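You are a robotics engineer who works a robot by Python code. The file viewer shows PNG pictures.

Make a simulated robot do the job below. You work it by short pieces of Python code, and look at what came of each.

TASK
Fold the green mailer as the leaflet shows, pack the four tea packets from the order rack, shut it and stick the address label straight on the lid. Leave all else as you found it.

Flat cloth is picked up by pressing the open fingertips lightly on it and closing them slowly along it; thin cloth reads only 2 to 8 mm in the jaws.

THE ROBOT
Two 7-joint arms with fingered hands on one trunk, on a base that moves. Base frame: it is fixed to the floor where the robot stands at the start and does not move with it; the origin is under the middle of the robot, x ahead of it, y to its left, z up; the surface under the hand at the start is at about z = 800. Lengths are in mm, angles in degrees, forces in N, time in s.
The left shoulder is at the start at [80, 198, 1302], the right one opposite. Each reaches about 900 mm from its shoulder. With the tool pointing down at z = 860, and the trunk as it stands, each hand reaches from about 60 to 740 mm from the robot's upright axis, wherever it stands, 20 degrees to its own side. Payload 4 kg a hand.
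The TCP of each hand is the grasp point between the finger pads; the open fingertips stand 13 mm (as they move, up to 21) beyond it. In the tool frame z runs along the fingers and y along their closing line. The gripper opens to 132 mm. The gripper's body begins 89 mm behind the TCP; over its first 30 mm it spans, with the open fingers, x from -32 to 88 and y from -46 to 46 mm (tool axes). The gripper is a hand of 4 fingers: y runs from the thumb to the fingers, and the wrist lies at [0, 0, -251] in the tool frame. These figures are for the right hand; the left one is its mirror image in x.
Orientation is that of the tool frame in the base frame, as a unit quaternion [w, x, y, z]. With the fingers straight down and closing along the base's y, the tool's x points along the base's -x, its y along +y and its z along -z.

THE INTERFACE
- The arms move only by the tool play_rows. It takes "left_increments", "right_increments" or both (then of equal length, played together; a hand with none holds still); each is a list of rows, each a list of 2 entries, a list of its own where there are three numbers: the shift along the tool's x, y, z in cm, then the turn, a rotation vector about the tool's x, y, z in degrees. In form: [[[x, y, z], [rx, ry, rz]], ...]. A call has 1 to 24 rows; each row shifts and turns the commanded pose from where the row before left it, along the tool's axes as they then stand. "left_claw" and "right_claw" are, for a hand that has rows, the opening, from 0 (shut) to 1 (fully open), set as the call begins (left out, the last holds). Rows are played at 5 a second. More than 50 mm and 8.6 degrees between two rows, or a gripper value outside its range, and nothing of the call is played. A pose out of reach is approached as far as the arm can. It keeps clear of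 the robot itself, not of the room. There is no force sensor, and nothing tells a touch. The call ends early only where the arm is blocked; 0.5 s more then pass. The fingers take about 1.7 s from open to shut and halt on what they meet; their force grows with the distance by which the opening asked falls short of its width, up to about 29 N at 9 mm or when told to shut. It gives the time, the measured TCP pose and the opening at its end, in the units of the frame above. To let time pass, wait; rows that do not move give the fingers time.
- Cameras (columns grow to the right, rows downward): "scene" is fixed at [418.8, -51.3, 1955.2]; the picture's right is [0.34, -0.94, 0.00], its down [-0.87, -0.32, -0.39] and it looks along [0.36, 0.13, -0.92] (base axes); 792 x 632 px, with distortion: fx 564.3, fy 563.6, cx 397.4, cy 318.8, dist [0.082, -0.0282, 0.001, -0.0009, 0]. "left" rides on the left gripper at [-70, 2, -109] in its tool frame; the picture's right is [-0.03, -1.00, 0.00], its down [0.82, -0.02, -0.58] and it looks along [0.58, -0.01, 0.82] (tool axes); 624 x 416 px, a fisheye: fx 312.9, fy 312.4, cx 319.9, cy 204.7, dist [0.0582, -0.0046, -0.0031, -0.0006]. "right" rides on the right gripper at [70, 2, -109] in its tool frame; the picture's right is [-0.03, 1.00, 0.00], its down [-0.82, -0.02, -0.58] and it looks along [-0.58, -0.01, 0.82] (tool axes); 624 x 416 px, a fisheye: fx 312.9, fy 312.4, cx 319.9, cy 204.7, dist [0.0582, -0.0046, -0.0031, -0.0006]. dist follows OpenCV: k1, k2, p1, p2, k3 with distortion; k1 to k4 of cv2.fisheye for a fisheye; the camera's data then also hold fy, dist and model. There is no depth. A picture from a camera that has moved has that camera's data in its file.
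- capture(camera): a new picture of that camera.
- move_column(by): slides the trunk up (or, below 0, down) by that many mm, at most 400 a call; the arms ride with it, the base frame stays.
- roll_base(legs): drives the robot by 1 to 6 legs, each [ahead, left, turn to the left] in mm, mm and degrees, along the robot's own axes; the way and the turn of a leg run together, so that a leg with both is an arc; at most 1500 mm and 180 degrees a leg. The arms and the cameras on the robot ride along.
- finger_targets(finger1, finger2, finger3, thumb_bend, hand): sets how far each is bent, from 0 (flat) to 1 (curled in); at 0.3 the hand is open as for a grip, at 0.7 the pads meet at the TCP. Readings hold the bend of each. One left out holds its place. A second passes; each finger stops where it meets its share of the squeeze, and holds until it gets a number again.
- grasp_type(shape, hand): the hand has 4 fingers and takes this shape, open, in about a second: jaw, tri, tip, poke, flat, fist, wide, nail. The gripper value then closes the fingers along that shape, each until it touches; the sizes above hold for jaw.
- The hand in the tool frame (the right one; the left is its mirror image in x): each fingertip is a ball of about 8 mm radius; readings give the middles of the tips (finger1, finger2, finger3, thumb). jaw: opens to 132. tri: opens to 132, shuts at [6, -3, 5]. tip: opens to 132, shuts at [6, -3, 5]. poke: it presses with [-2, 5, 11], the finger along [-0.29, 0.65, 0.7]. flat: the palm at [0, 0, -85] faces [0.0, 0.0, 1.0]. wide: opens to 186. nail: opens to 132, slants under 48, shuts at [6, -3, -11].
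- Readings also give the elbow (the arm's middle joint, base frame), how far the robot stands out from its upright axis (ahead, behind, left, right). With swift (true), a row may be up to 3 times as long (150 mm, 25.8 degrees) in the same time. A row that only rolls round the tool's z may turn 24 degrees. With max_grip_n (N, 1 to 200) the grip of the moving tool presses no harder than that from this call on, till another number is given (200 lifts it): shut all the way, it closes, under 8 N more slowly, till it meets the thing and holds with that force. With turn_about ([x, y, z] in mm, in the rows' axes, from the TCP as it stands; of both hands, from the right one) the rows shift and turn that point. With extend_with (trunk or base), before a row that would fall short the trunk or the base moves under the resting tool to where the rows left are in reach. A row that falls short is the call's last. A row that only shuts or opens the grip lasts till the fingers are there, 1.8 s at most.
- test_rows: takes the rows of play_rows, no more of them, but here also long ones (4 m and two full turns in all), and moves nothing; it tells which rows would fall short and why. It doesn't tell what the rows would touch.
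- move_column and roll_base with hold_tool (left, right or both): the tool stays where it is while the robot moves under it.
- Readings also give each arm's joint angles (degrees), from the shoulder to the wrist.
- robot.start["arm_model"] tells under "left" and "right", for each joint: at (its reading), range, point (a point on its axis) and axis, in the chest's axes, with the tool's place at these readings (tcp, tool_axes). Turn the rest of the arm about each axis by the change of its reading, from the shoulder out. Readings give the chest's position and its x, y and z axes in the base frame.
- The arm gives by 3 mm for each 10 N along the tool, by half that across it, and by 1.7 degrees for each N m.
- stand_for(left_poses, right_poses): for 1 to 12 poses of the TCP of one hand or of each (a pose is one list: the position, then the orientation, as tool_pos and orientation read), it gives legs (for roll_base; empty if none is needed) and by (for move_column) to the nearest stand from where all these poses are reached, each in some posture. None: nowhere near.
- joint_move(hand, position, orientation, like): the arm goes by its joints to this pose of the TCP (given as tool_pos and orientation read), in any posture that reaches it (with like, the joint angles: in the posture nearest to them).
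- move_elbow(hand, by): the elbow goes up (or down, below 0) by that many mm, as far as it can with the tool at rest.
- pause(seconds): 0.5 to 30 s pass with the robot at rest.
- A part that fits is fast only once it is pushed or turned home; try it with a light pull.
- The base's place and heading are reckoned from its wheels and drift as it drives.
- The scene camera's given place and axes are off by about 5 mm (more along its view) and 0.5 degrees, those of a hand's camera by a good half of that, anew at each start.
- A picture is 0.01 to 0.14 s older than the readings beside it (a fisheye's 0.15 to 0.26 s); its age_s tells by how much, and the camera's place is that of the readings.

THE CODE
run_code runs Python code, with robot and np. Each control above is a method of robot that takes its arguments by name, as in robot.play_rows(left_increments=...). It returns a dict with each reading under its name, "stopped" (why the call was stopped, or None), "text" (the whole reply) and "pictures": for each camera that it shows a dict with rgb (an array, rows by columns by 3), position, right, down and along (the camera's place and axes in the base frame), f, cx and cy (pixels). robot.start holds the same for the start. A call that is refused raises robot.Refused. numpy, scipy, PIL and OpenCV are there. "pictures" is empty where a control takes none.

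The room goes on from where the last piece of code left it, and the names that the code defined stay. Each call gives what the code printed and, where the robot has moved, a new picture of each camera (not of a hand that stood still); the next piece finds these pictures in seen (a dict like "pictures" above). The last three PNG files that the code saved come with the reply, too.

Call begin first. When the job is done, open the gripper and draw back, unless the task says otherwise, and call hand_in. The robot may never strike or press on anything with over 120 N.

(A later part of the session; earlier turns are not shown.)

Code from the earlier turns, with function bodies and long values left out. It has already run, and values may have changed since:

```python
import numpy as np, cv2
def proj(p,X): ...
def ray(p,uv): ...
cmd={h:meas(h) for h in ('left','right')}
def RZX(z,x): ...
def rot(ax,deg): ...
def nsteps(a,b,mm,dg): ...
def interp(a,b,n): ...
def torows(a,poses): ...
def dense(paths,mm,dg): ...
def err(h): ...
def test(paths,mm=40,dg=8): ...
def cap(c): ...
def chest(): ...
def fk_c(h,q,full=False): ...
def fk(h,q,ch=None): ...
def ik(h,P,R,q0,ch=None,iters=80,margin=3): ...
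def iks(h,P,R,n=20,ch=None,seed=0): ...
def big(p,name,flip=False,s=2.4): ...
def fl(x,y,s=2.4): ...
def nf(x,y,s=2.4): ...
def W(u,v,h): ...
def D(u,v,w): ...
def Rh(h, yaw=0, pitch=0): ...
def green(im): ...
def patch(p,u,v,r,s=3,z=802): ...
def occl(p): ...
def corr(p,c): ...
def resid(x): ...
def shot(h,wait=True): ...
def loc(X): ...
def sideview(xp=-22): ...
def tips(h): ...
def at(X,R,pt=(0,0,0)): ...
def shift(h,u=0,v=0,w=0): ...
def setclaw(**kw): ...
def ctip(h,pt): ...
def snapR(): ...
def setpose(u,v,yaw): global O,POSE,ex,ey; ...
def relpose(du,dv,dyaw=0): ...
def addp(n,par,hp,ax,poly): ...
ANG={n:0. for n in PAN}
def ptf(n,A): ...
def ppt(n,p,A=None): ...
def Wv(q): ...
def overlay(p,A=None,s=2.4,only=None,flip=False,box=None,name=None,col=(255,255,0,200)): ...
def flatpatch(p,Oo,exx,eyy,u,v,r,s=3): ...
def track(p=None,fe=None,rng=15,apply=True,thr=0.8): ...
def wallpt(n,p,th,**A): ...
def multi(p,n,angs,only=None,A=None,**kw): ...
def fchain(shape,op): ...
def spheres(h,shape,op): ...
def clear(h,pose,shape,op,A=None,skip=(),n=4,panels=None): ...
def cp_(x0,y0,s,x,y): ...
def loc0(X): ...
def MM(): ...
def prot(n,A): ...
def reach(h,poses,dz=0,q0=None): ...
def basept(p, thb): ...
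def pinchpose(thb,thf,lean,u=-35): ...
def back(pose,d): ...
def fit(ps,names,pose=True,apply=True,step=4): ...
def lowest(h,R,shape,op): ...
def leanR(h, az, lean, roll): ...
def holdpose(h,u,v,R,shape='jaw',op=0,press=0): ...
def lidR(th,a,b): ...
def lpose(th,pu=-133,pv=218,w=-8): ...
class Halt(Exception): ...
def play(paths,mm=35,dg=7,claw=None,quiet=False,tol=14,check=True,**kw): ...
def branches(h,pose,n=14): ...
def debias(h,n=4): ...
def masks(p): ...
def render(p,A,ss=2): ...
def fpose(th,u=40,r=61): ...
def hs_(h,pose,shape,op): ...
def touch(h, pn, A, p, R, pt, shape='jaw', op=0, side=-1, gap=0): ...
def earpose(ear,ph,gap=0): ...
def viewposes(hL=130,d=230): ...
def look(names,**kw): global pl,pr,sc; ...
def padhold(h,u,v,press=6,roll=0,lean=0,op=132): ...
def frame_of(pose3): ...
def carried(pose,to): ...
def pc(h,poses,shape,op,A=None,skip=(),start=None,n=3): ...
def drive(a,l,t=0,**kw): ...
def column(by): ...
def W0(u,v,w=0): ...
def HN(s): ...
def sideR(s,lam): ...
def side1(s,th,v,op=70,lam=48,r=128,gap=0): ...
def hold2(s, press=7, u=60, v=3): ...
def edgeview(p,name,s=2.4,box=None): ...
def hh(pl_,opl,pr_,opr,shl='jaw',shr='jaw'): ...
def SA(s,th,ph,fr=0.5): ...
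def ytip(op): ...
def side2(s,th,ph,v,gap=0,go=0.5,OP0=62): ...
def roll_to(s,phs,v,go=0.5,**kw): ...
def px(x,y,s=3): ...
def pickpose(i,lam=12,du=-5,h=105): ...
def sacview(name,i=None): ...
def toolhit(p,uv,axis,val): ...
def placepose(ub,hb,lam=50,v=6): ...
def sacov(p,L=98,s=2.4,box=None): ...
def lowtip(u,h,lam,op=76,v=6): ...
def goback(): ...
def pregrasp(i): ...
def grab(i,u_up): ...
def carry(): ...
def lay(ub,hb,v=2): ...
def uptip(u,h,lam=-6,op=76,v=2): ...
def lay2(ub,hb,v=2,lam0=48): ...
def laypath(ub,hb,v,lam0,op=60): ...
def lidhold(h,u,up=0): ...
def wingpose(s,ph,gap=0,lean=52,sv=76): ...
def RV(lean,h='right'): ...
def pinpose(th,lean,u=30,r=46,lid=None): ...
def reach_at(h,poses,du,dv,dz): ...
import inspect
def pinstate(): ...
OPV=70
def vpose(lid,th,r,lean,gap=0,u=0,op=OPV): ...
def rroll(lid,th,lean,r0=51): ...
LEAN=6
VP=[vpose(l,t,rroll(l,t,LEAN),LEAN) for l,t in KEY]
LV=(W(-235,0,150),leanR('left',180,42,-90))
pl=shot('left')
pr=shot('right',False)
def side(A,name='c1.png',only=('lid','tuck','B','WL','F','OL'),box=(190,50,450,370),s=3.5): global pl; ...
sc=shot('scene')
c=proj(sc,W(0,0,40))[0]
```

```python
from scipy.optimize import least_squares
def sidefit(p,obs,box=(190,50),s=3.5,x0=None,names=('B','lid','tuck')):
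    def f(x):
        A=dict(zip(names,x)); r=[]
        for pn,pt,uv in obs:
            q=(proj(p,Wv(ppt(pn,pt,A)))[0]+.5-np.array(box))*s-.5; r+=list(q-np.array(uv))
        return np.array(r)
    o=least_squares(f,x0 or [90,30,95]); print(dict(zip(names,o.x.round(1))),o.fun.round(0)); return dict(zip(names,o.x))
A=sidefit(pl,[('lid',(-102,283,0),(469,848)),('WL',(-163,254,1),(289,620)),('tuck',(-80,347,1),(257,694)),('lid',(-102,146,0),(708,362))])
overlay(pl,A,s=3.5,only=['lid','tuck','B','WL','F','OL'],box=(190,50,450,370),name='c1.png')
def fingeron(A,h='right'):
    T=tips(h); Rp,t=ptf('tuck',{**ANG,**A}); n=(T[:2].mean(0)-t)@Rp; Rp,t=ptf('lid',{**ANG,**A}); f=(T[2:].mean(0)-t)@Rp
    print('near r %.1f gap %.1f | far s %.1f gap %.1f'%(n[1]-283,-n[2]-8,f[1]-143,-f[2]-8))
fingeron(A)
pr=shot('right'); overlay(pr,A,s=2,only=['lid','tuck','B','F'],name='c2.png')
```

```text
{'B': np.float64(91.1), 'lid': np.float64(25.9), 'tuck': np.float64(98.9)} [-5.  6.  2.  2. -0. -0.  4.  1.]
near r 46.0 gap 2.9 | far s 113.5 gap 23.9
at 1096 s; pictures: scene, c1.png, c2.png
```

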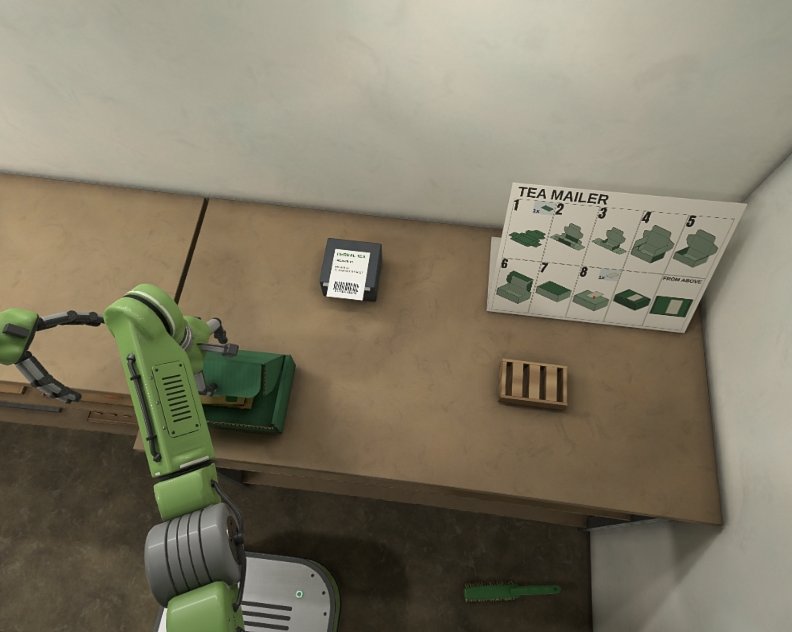

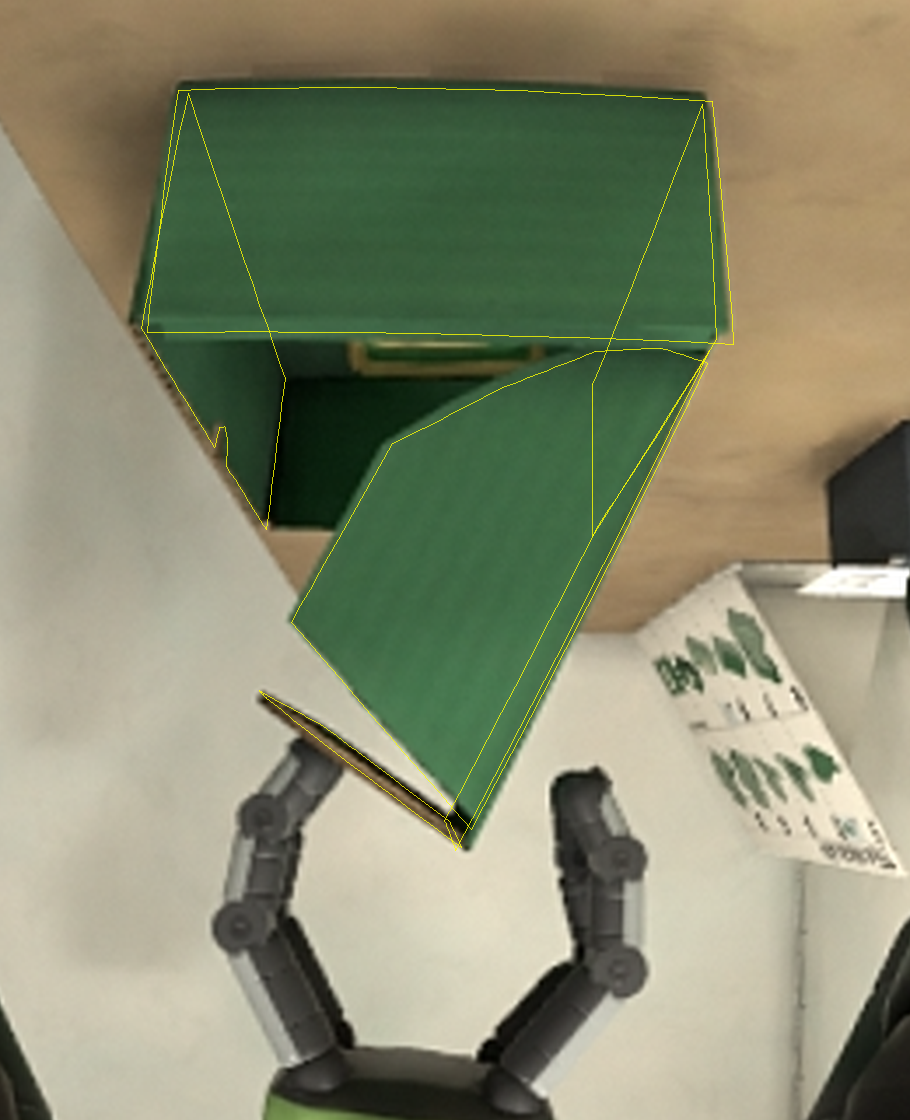

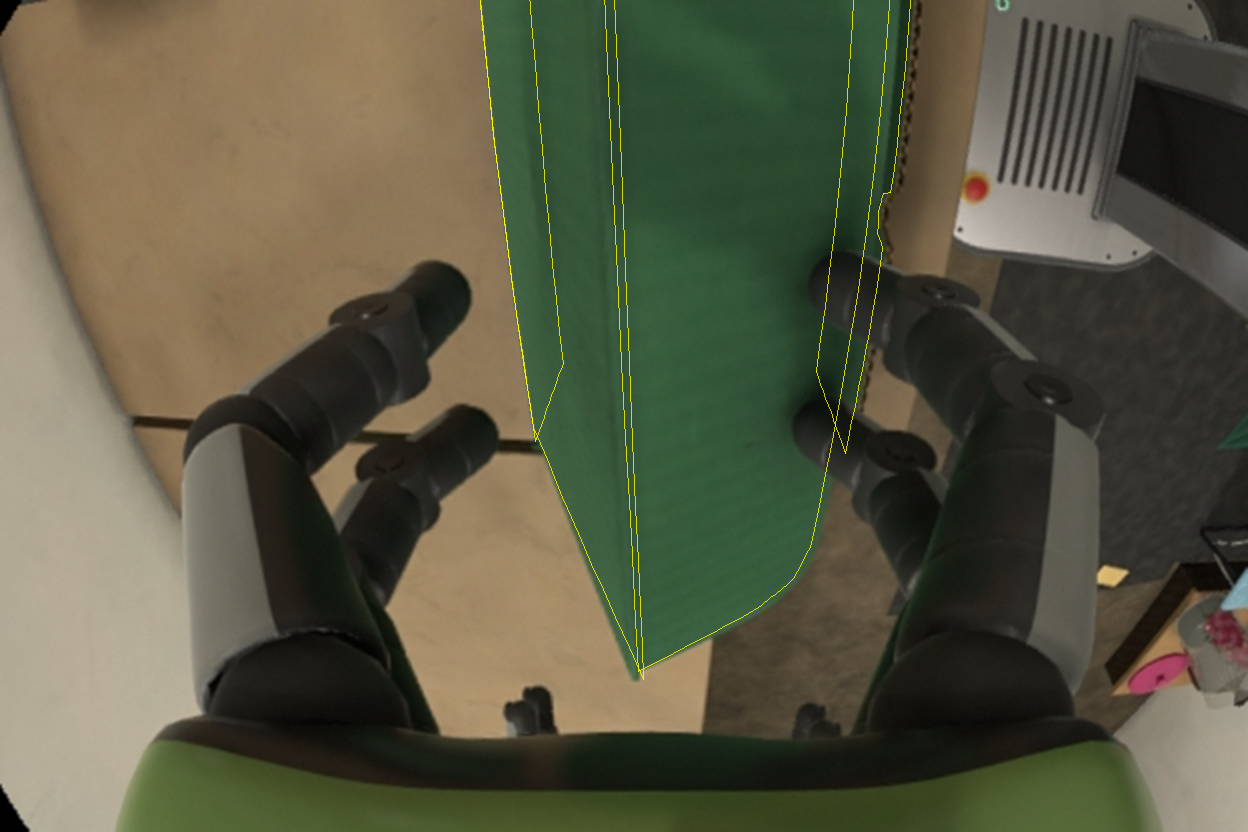

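```python
ANG.update({k:float(v) for k,v in A.items()}); ANG['F']=85.2
print(fchain('jaw',132), fchain('jaw',70))
RB=leanR('left',180,40,-90)
print('y axis in mailer frame',(MM().T@RB[:,1]).round(2),'x',(MM().T@RB[:,0]).round(2))
ysn=-np.sign((MM().T@RB[:,1])[1])
def bstop(gap=0,u=0,h=40): return at(W(u,72.7+8.5+gap,h),RB,(0,ysn*ytip(132),5))
pB=[(W(-230,120,150),RB),(W(-120,180,110),RB),bstop(22),bstop(6)]
print(pc('left',pB,'jaw',132))
print(clear('left',bstop(0),'jaw',132))
print(hh(bstop(0),132,cmd['right'],70),hh(pB[1],132,cmd['right'],70))
print(test({'left':pB+[bstop(0)]})); print(reach('left',pB))
```

```text
[[ 61. -46.]
 [ 72. -14.]
 [ 74.   5.]] [[ 58.18181818 -45.06060606]
 [ 55.09090909 -11.18181818]
 [ 43.           5.        ]]
y axis in mailer frame [ 0. -1.  0.] x [0.77 0.   0.64]
([(7.2, 'f1tip-B', 35), (7.7, 'f2tip-B', 35), (8.0, 'f1c-B', 35)], 36)
[(1.2, 'f1tip-B'), (1.7, 'f2tip-B'), (2.0, 'f1c-B'), (2.5, 'f1b-B')]
(72.3, 'palm', 'f3b') (107.9, 'f2tip', 'f3tip')
left hand would fall short: row 2, 3, 4, 5 (row 2: the arm is stretched; short by 108.0 mm and 0.0 degrees; the last pose is in reach with the trunk moved by -100.0 mm; with extend_with the robot looks for a place from which the rows are in reach)
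left fingertips at the last pose, as now bent (base frame): [[687.0, 409.0, 828.0], [694.0, 382.0, 851.0], [838.0, 417.0, 851.0], [831.0, 444.0, 827.0]]
[(0.0, [20, 55, 10, 15, 76, -115, -163]), (35.0, [8, 53, -3, 34, 71, -108, -155]), (55.7, [-3, 50, -5, 33, 64, -91, -156]), (43.7, [-3, 49, -5, 33, 65, -91, -156])]
at 1096 s; pictures: scene
```

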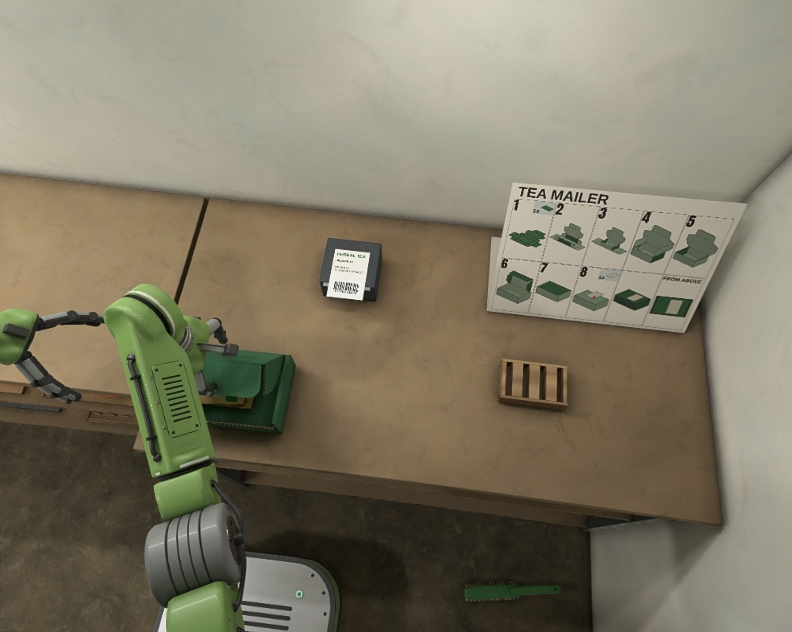

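```python
RH=leanR('left',180,35,-90)
def lhold(gap=0,u=-115.5,v=0): return at(W(u,v,83.4+gap),RH,(18,0,5))
pH=[(W(-190,0,125),RH),lhold(14),lhold(6)]
print(pc('left',pH,'jaw',100)); 
for l,t in [(26,99),(45,100),(62,103),(80,90),(89,88)]:
    print(l,clear('left',lhold(0),'jaw',100,{'lid':l,'tuck':t},panels=['lid','tuck','WL'],n=2))
print(hh(lhold(0),100,cmd['right'],70),hh(lhold(0),100,VP[-1],70))
play({'left':pH},mm=15,claw={'left':100/132})
print(tips('left'))
pl=shot('left'); overlay(pl,s=2,only=['lid','tuck','B','WL','F','OL','SL'],name='c1.png')
```

```text
([(4.5, 'f3tip-WL', 10), (5.5, 'f3tip-lid', 10), (6.7, 'f2tip-SL', 11)], 12)
26 [(4.7, 'f3tip-WL'), (6.3, 'f3tip-lid')]
45 [(4.5, 'f3tip-WL'), (5.5, 'f3tip-lid')]
62 [(5.2, 'f3tip-WL'), (5.9, 'f3tip-lid')]
80 [(4.9, 'f2tip-WL'), (7.4, 'f3tip-WL')]
89 [(8.6, 'f3tip-WL'), (8.8, 'f2tip-WL')]
(118.9, 'f2b', 'f2tip') (83.9, 'f2tip', 'f2tip')
left at [-133.4   -1.1   82.6] err [-0.3 -1.  -0.6] [-0.1  0.3 -0. ] open 98.5
[[-145.1  -58.7   67.8]
 [-116.   -59.4   89.5]
 [-115.3   57.    88. ]
 [-145.4   56.5   68. ]]
at 1099 s; pictures: scene, left, c1.png
```

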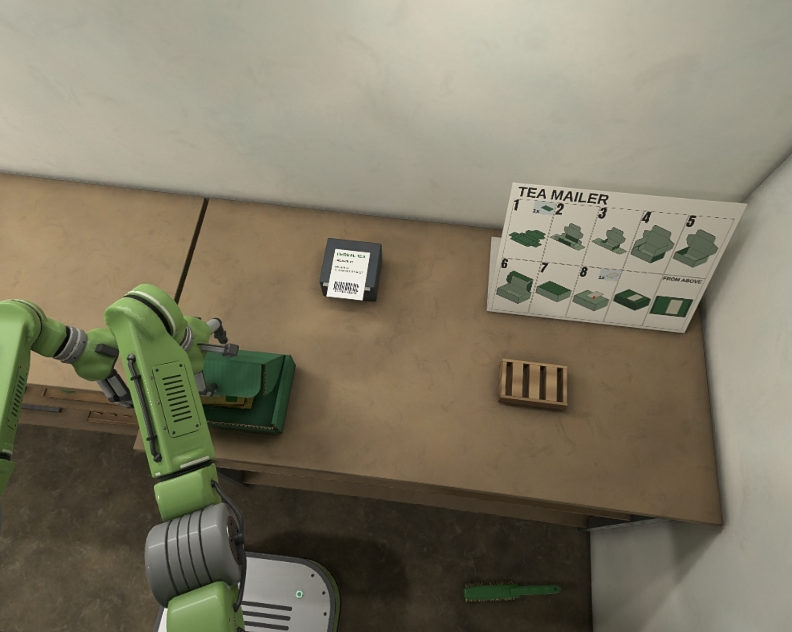

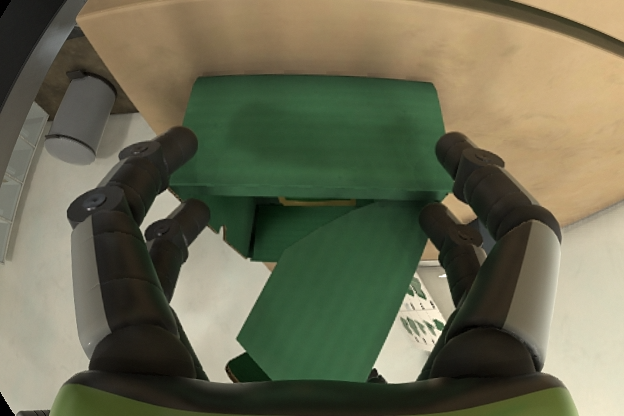

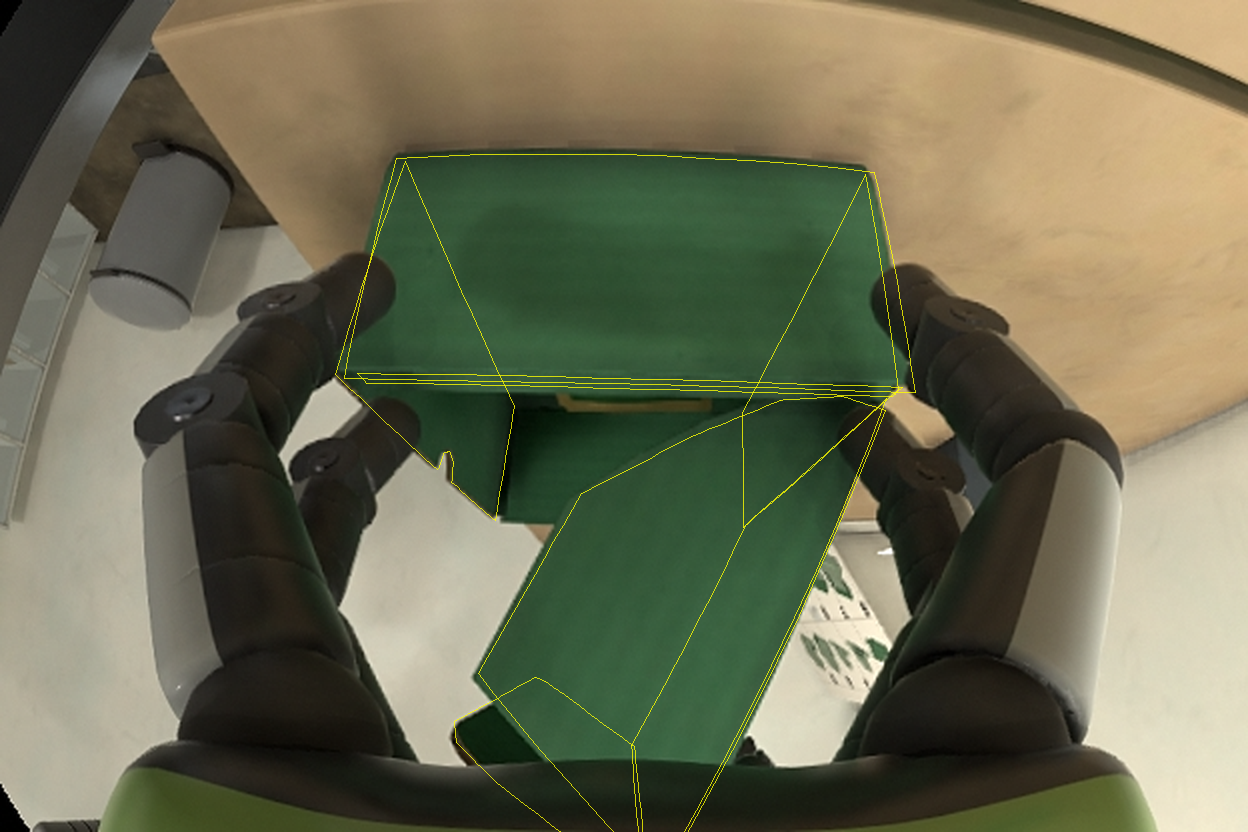

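```python
for g in (2,0,-2,-3.5):
    play({'left':[lhold(g,u=-114.5)]},mm=4,quiet=True)
    print(g,np.round(MM().T@err('left')[0],1),err('left')[1],tips('left')[1:3].round(1).tolist())
pl=shot('left'); overlay(pl,s=2,only=['lid','tuck','B','WL','F','OL','SL'],name='c1.png')
```

```text
2 [ 1.5  1.  -1.2] [0.  0.3 0.1] [[-113.0, -57.2, 84.8], [-112.7, 59.2, 83.4]]
0 [ 0.3  0.8 -0.6] [0.1 0.2 0.1] [[-114.2, -57.4, 83.3], [-114.2, 59.0, 82.2]]
-2 [0.5 0.4 1. ] [-0.1  0.1  0.3] [[-113.8, -57.8, 82.8], [-114.3, 58.7, 81.9]]
-3.5 [-0.4  0.9  1.7] [-0.  -0.1  0.3] [[-114.7, -57.9, 82.1], [-115.1, 59.2, 81.3]]
at 1102 s; pictures: scene, left, c1.png
```

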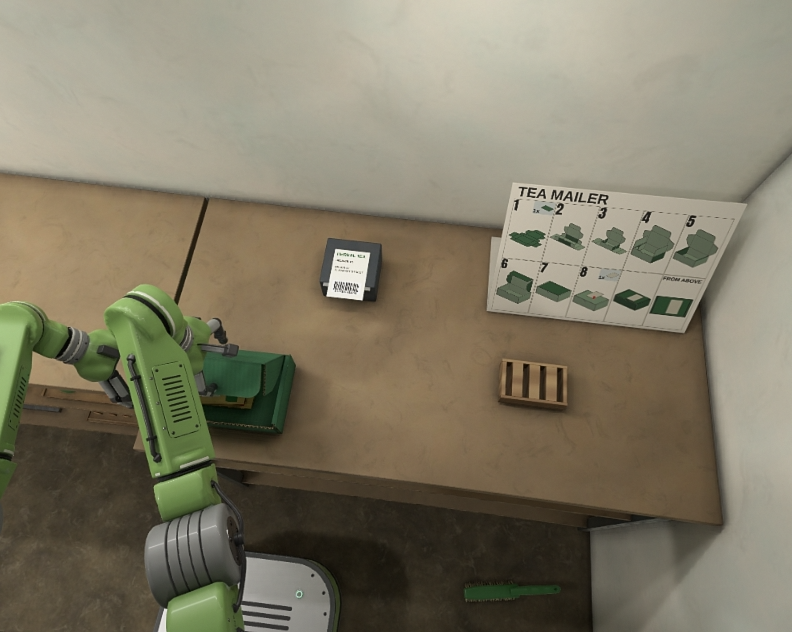

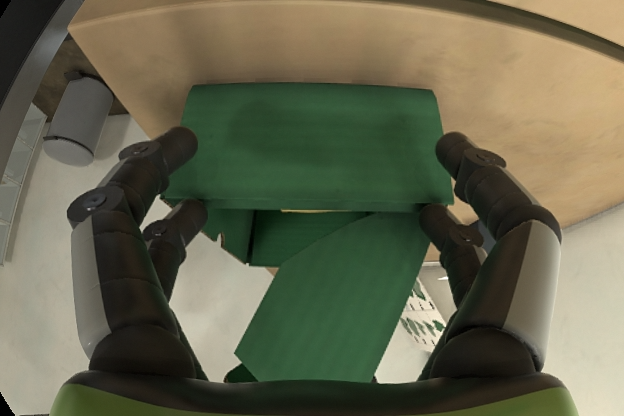

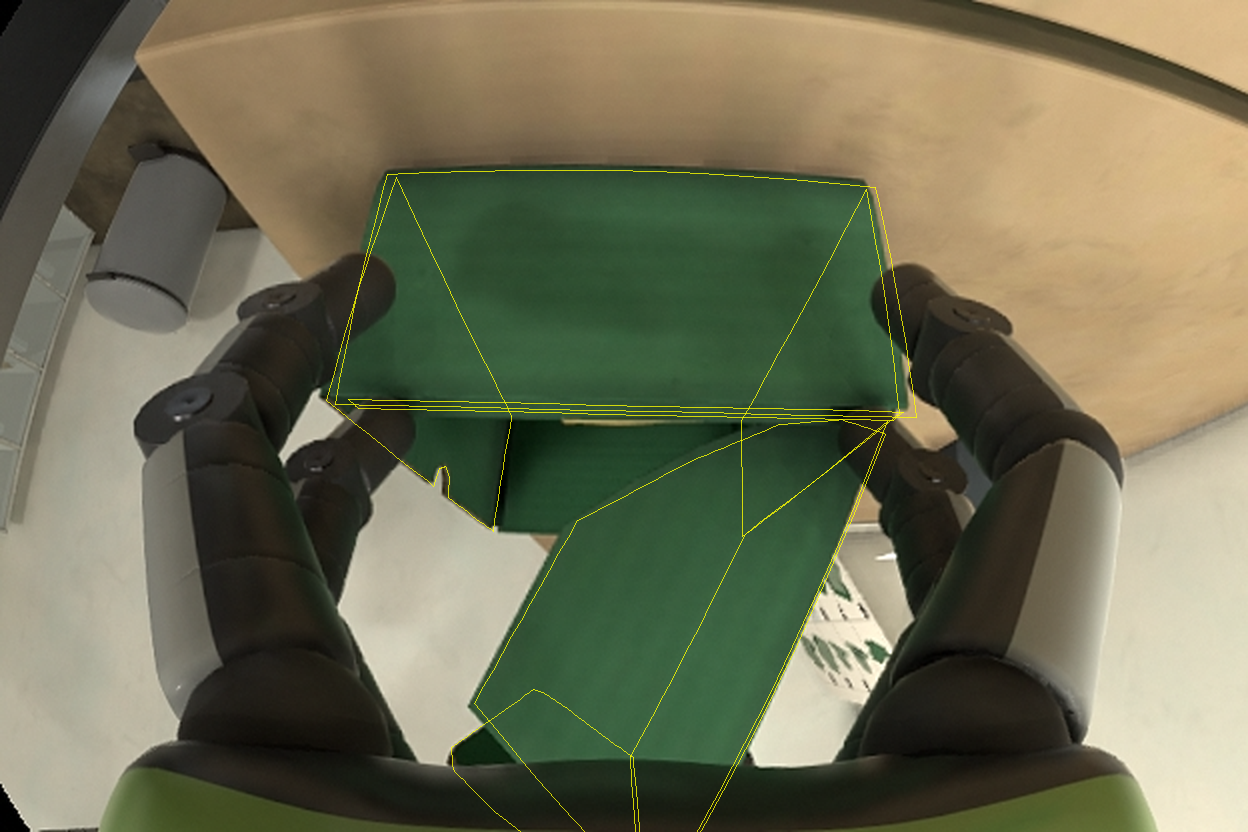

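```python
NOFF=10.7; FOFF=9.0
E0=np.mean([err('right')[0] for _ in range(1)],0); print(MM().T@E0)
def vp2(lid,th,r,lean=None,op=OPV,fgap=0):
    A={'lid':lid,'tuck':th}; n=ppt('tuck',(0,283+r,-NOFF),A)
    if lean is None:
        Rp,t=ptf('lid',{**ANG,**A}); nl=(n-t)@Rp; d=2*ytip(op); dz=-FOFF-fgap-nl[2]
        f=Rp@np.array([0,nl[1]-np.sqrt(d*d-dz*dz),-FOFF-fgap])+t; lean=np.degrees(np.arctan2(f[2]-n[2],f[1]-n[1]))
    P,R=at(Wv(n),RV(lean),(0,ytip(op),5)); return (P-E0*0.7,R),lean
print(loc(vp2(25.9,98.9,46,6)[0][0]),loc(cmd['right'][0]))
for k in [(43,100,47),(50,102,43),(56,104,38),(62,104,34),(70,103,33)]: print(k,vp2(*k)[1],loc(vp2(*k)[0][0]),ppt('tuck',(0,347,0),{'lid':k[0],'tuck':k[1]}).round(1))
seg=[vp2(31,98.5,46.5,3.5)[0],vp2(37,99,47,0)[0],vp2(43,100,47)[0]]
play({'right':seg},mm=5,dg=1.5)
A={'lid':43,'tuck':100}; fingeron(A)
pl=shot('left'); pr=shot('right',False)
overlay(pl,A,s=2,only=['lid','tuck','B','WL','F','OL'],name='c1.png'); overlay(pr,A,s=2,only=['lid','tuck','B','F'],name='c2.png')
```

```text
[-1.53473506  0.46323676  2.2       ]
[  1.1   4.2 187.6] [  0.    3.9 186.6]
(43, 100, 47) -3.1624767181230093 [  1.1 -21.6 142.8] [  0.  -65.7 121.7]
(50, 102, 43) 0.4603048636341697 [  1.1 -26.2 131.1] [  0.  -68.7 103.7]
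(56, 104, 38) 2.4460970791111407 [  1.1 -28.5 121.6] [  0.  -69.2  88.2]
(62, 104, 34) 5.335856548961668 [  1.1 -31.8 112.6] [  0.  -70.   73.6]
(70, 103, 33) 12.525077980782235 [  1.1 -36.8  98.8] [  0.  -69.9  54.2]
right at [  0.2 -21.5 145.7] err [-0.8  0.1  2.9] [0.1 0.  0.1] open 71.4
near r 46.9 gap 5.6 | far s 81.8 gap 2.0
at 1105 s; pictures: scene, right, c1.png, c2.png
```

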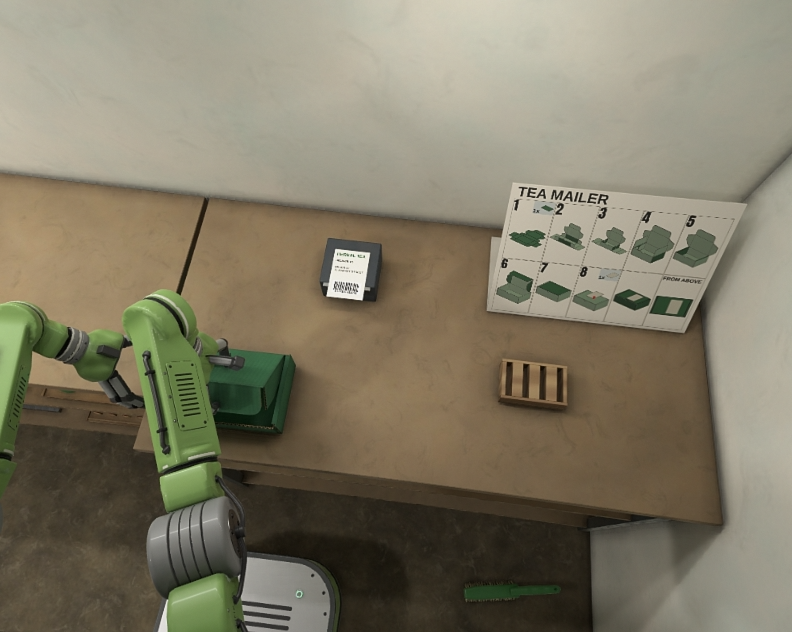

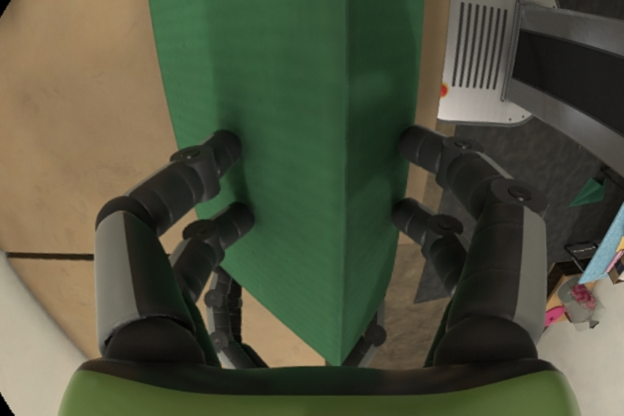

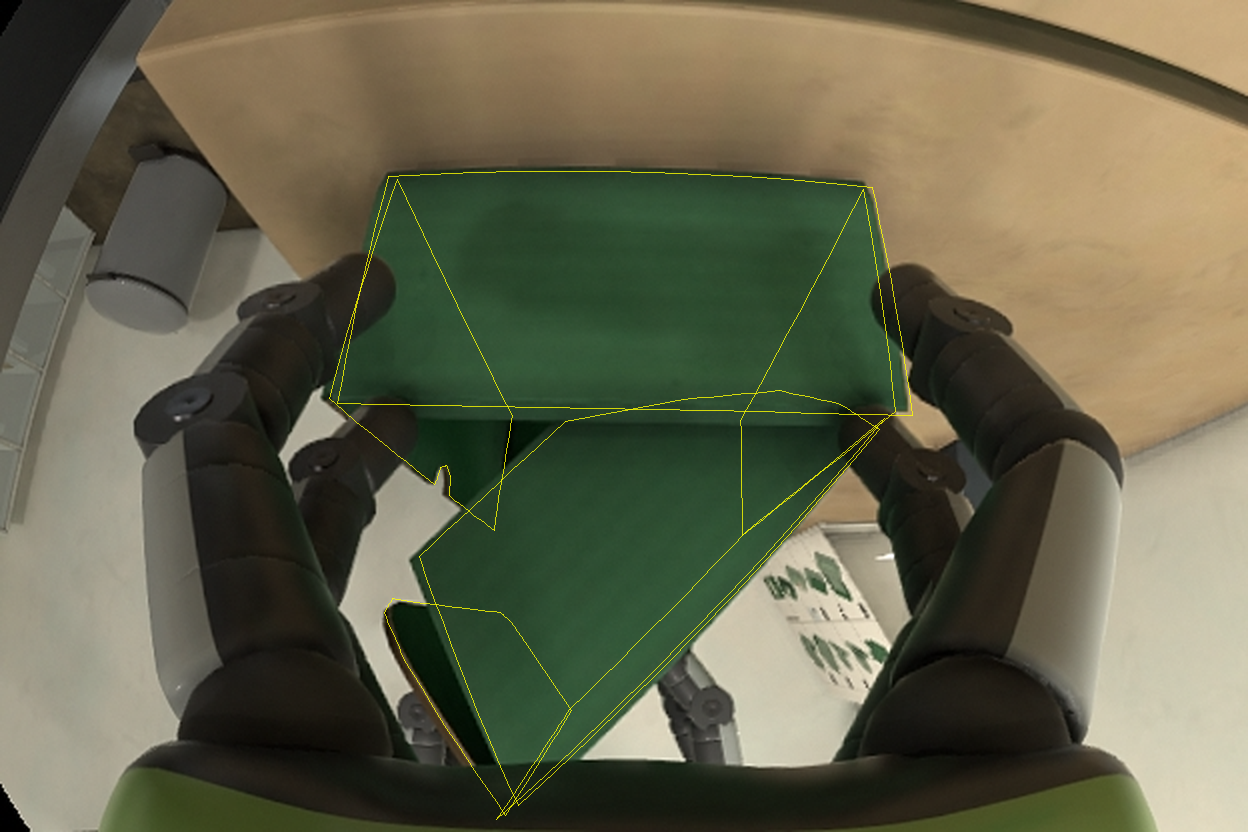

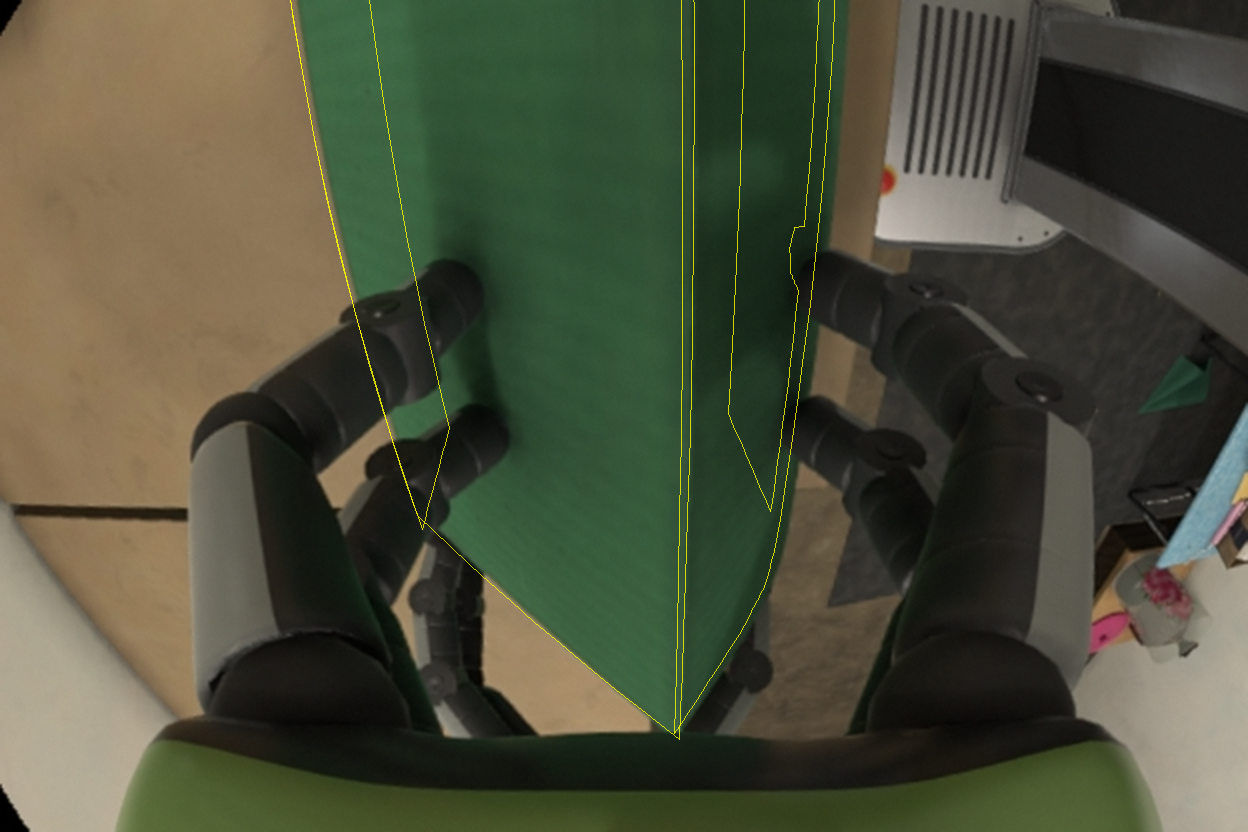

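```python
seg=[vp2(47,102,45)[0],vp2(51,104,42)[0],vp2(56,107,38)[0]]
play({'right':seg},mm=4,dg=1.5)
A={'lid':56,'tuck':104}; fingeron(A)
pl=shot('left'); pr=shot('right',False)
overlay(pl,A,s=4,only=['lid','tuck','B','WL','F','OL'],box=(140,150,400,400),name='c1.png'); overlay(pr,A,s=4,only=['lid','tuck','B','F'],box=(280,0,480,260),name='c2.png')
sc=shot('scene'); c=proj(sc,W(0,0,40))[0]
overlay(sc,A,s=6,only=['tuck','F'],box=(c[0]-50,c[1]-70,c[0]+110,c[1]+70),name='c3.png')
```

```text
right at [ -0.9 -26.3 123.5] err [-1.9  0.5  3.1] [ 0.1 -0.2 -0.1] open 70.4
near r 38.5 gap 3.6 | far s 71.8 gap 1.8
at 1108 s; pictures: scene, right, c1.png, c2.png, c3.png
```

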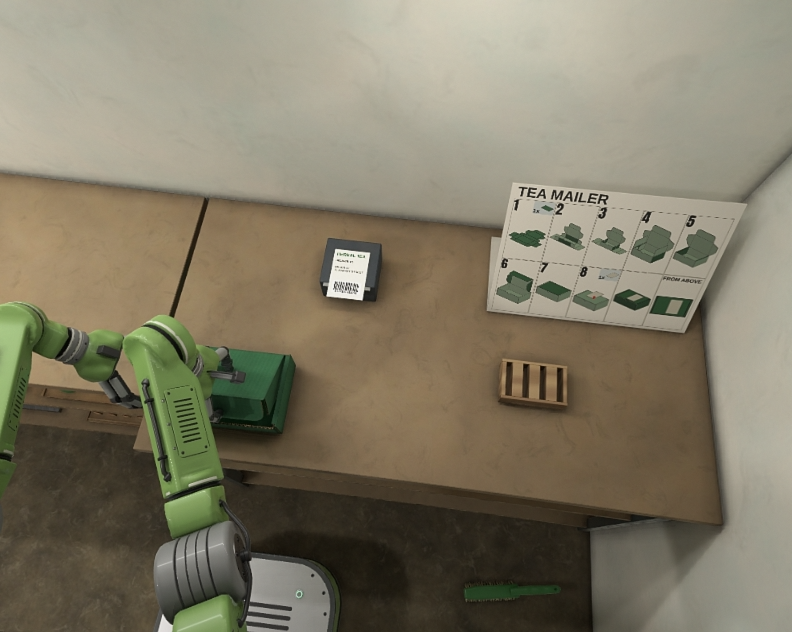

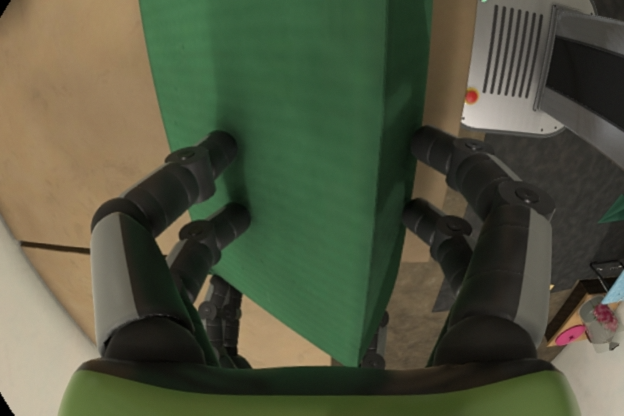

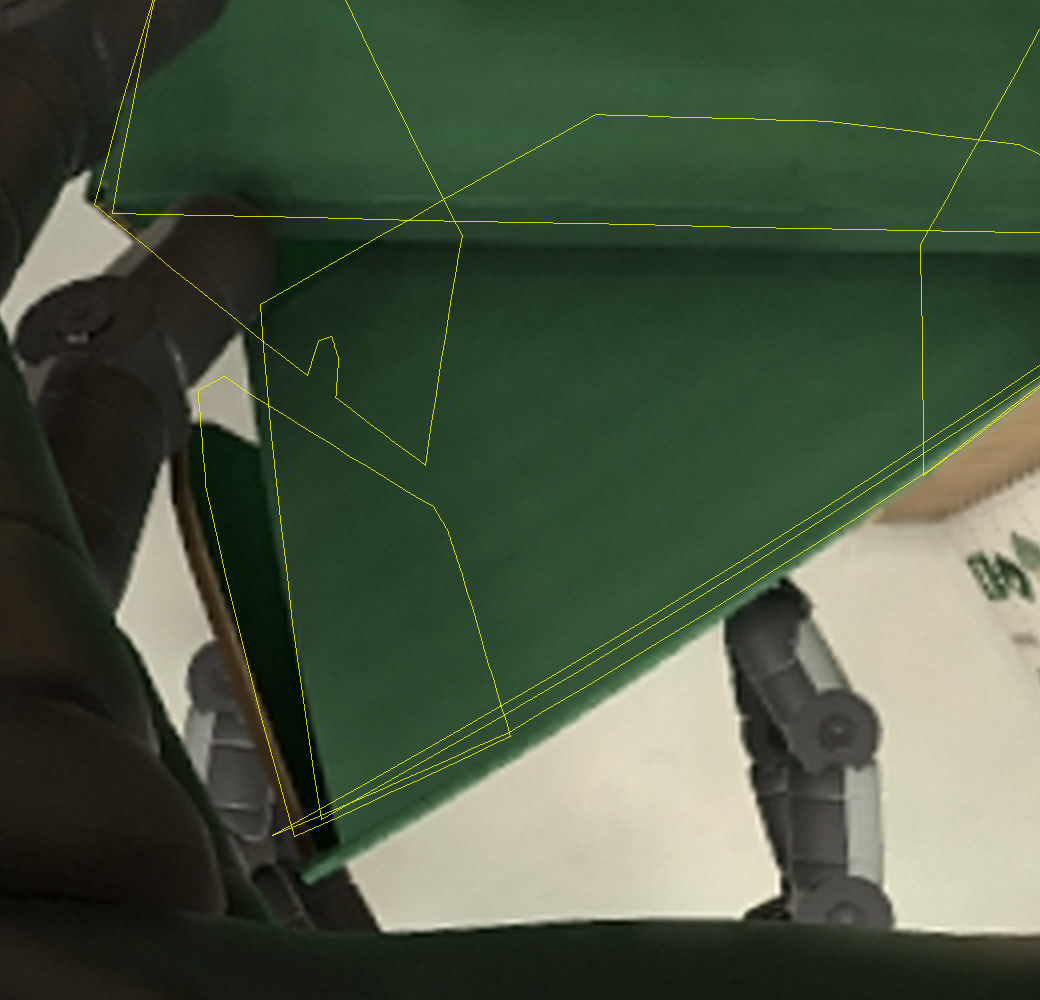

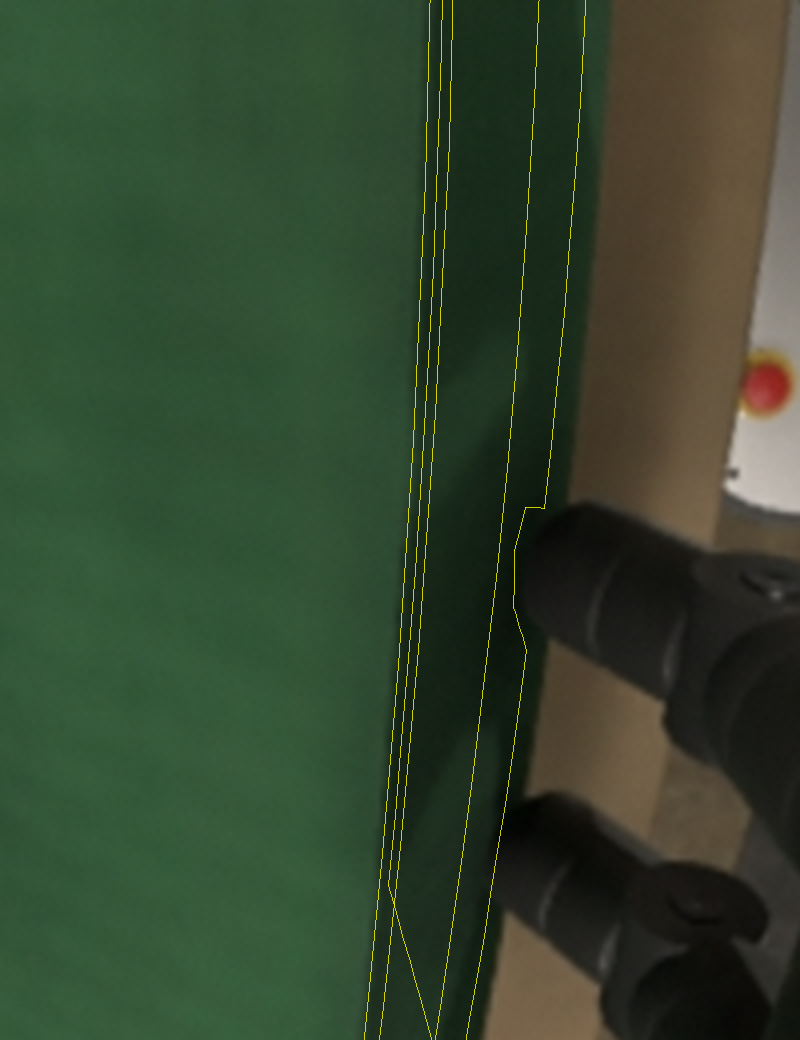

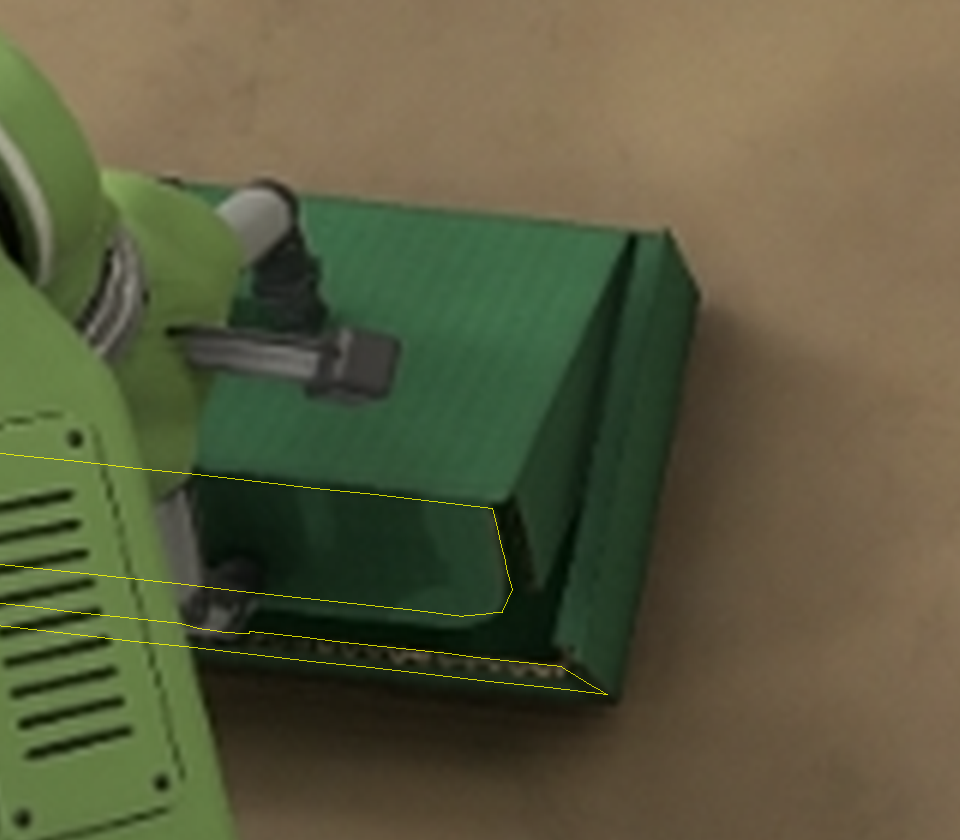

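```python
def uncrop(uv,box,s): return (np.array(uv,float)+.5)/s-.5+np.array(box[:2])
def ray2d(p,uv):
    d=np.ravel(ray(p,np.array(uv,float))); o=loc(p['position']); d=MM().T@d
    return np.array(o)[1:],d[1:]/np.linalg.norm(d[1:])
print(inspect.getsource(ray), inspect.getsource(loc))
def X2(rs):
    M=np.zeros((2,2)); b=np.zeros(2)
    for o,d in rs: N=np.eye(2)-np.outer(d,d); M+=N; b+=N@o
    return np.linalg.solve(M,b).round(1)
bl=(140,150); br=(280,0)
tipR=[ray2d(pr,uncrop(q,br,4)) for q in [(608,50),(575,450),(535,700)]]
corR=[ray2d(pr,uncrop(q,br,4)) for q in [(422,50),(408,450),(380,870)]]
print('tip',X2(tipR+[ray2d(pl,uncrop((225,427),bl,4)),ray2d(pl,uncrop((255,440),bl,4))]))
print('corner',X2(corR+[ray2d(pl,uncrop((305,882),bl,4))]*2))
for o,d in tipR: print('tip ray at h=73:',(o+d*(73-o[1])/d[1]).round(1), ' at h=92',(o+d*(92-o[1])/d[1]).round(1))
for q in [(141,2),(153,70),(172,140)]:
    o,d=ray2d(pr,q); print('B top',(o+d*(73.5-o[1])/d[1]).round(1))
print(tips('right'))
```

```text
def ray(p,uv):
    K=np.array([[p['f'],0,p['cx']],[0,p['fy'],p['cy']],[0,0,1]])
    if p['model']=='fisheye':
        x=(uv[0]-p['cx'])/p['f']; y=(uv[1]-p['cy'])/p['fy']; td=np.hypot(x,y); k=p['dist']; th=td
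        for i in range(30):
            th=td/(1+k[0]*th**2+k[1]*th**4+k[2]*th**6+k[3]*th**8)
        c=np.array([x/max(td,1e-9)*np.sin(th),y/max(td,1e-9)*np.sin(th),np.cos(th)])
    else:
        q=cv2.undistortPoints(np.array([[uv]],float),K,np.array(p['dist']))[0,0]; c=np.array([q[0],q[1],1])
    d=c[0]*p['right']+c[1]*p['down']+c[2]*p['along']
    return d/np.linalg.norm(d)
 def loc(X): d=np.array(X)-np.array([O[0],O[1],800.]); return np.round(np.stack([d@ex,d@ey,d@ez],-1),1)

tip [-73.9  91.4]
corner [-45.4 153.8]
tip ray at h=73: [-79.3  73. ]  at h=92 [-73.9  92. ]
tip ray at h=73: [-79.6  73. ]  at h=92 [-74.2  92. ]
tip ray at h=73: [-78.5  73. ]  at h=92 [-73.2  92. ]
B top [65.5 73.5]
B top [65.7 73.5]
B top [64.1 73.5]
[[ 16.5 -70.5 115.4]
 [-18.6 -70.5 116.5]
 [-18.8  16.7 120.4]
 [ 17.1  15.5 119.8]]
at 1108 s; pictures: none, as the robot has not moved
```

```python
play({'right':[shift('right',0,2.5,0),shift('right',0,5,-0.5)]},mm=2.5)
pl=shot('left'); pr=shot('right',False)
A={'B':91,'lid':53,'tuck':104}
overlay(pl,A,s=4,only=['lid','tuck','B','WL','F','OL'],box=(140,150,400,400),name='c1.png'); overlay(pr,A,s=2.6,only=['lid','tuck','B','F'],box=(100,0,500,380),name='c2.png')
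sc=shot('scene'); c=proj(sc,W(0,0,40))[0]
overlay(sc,A,s=6,only=['lid','B','F'],box=(c[0]-50,c[1]-70,c[0]+110,c[1]+70),name='c3.png')
print(tips('right'))
```

```text
right at [  1.2 -21.8 121.8] err [ 0.1 -0.   1.9] [ 0.1 -0.  -0.1] open 68.4
[[ 18.9 -67.3 114.3]
 [-16.5 -66.7 115.3]
 [-17.1  18.8 119. ]
 [ 20.3  21.1 119.1]]
at 1109 s; pictures: scene, right, c1.png, c2.png, c3.png
```

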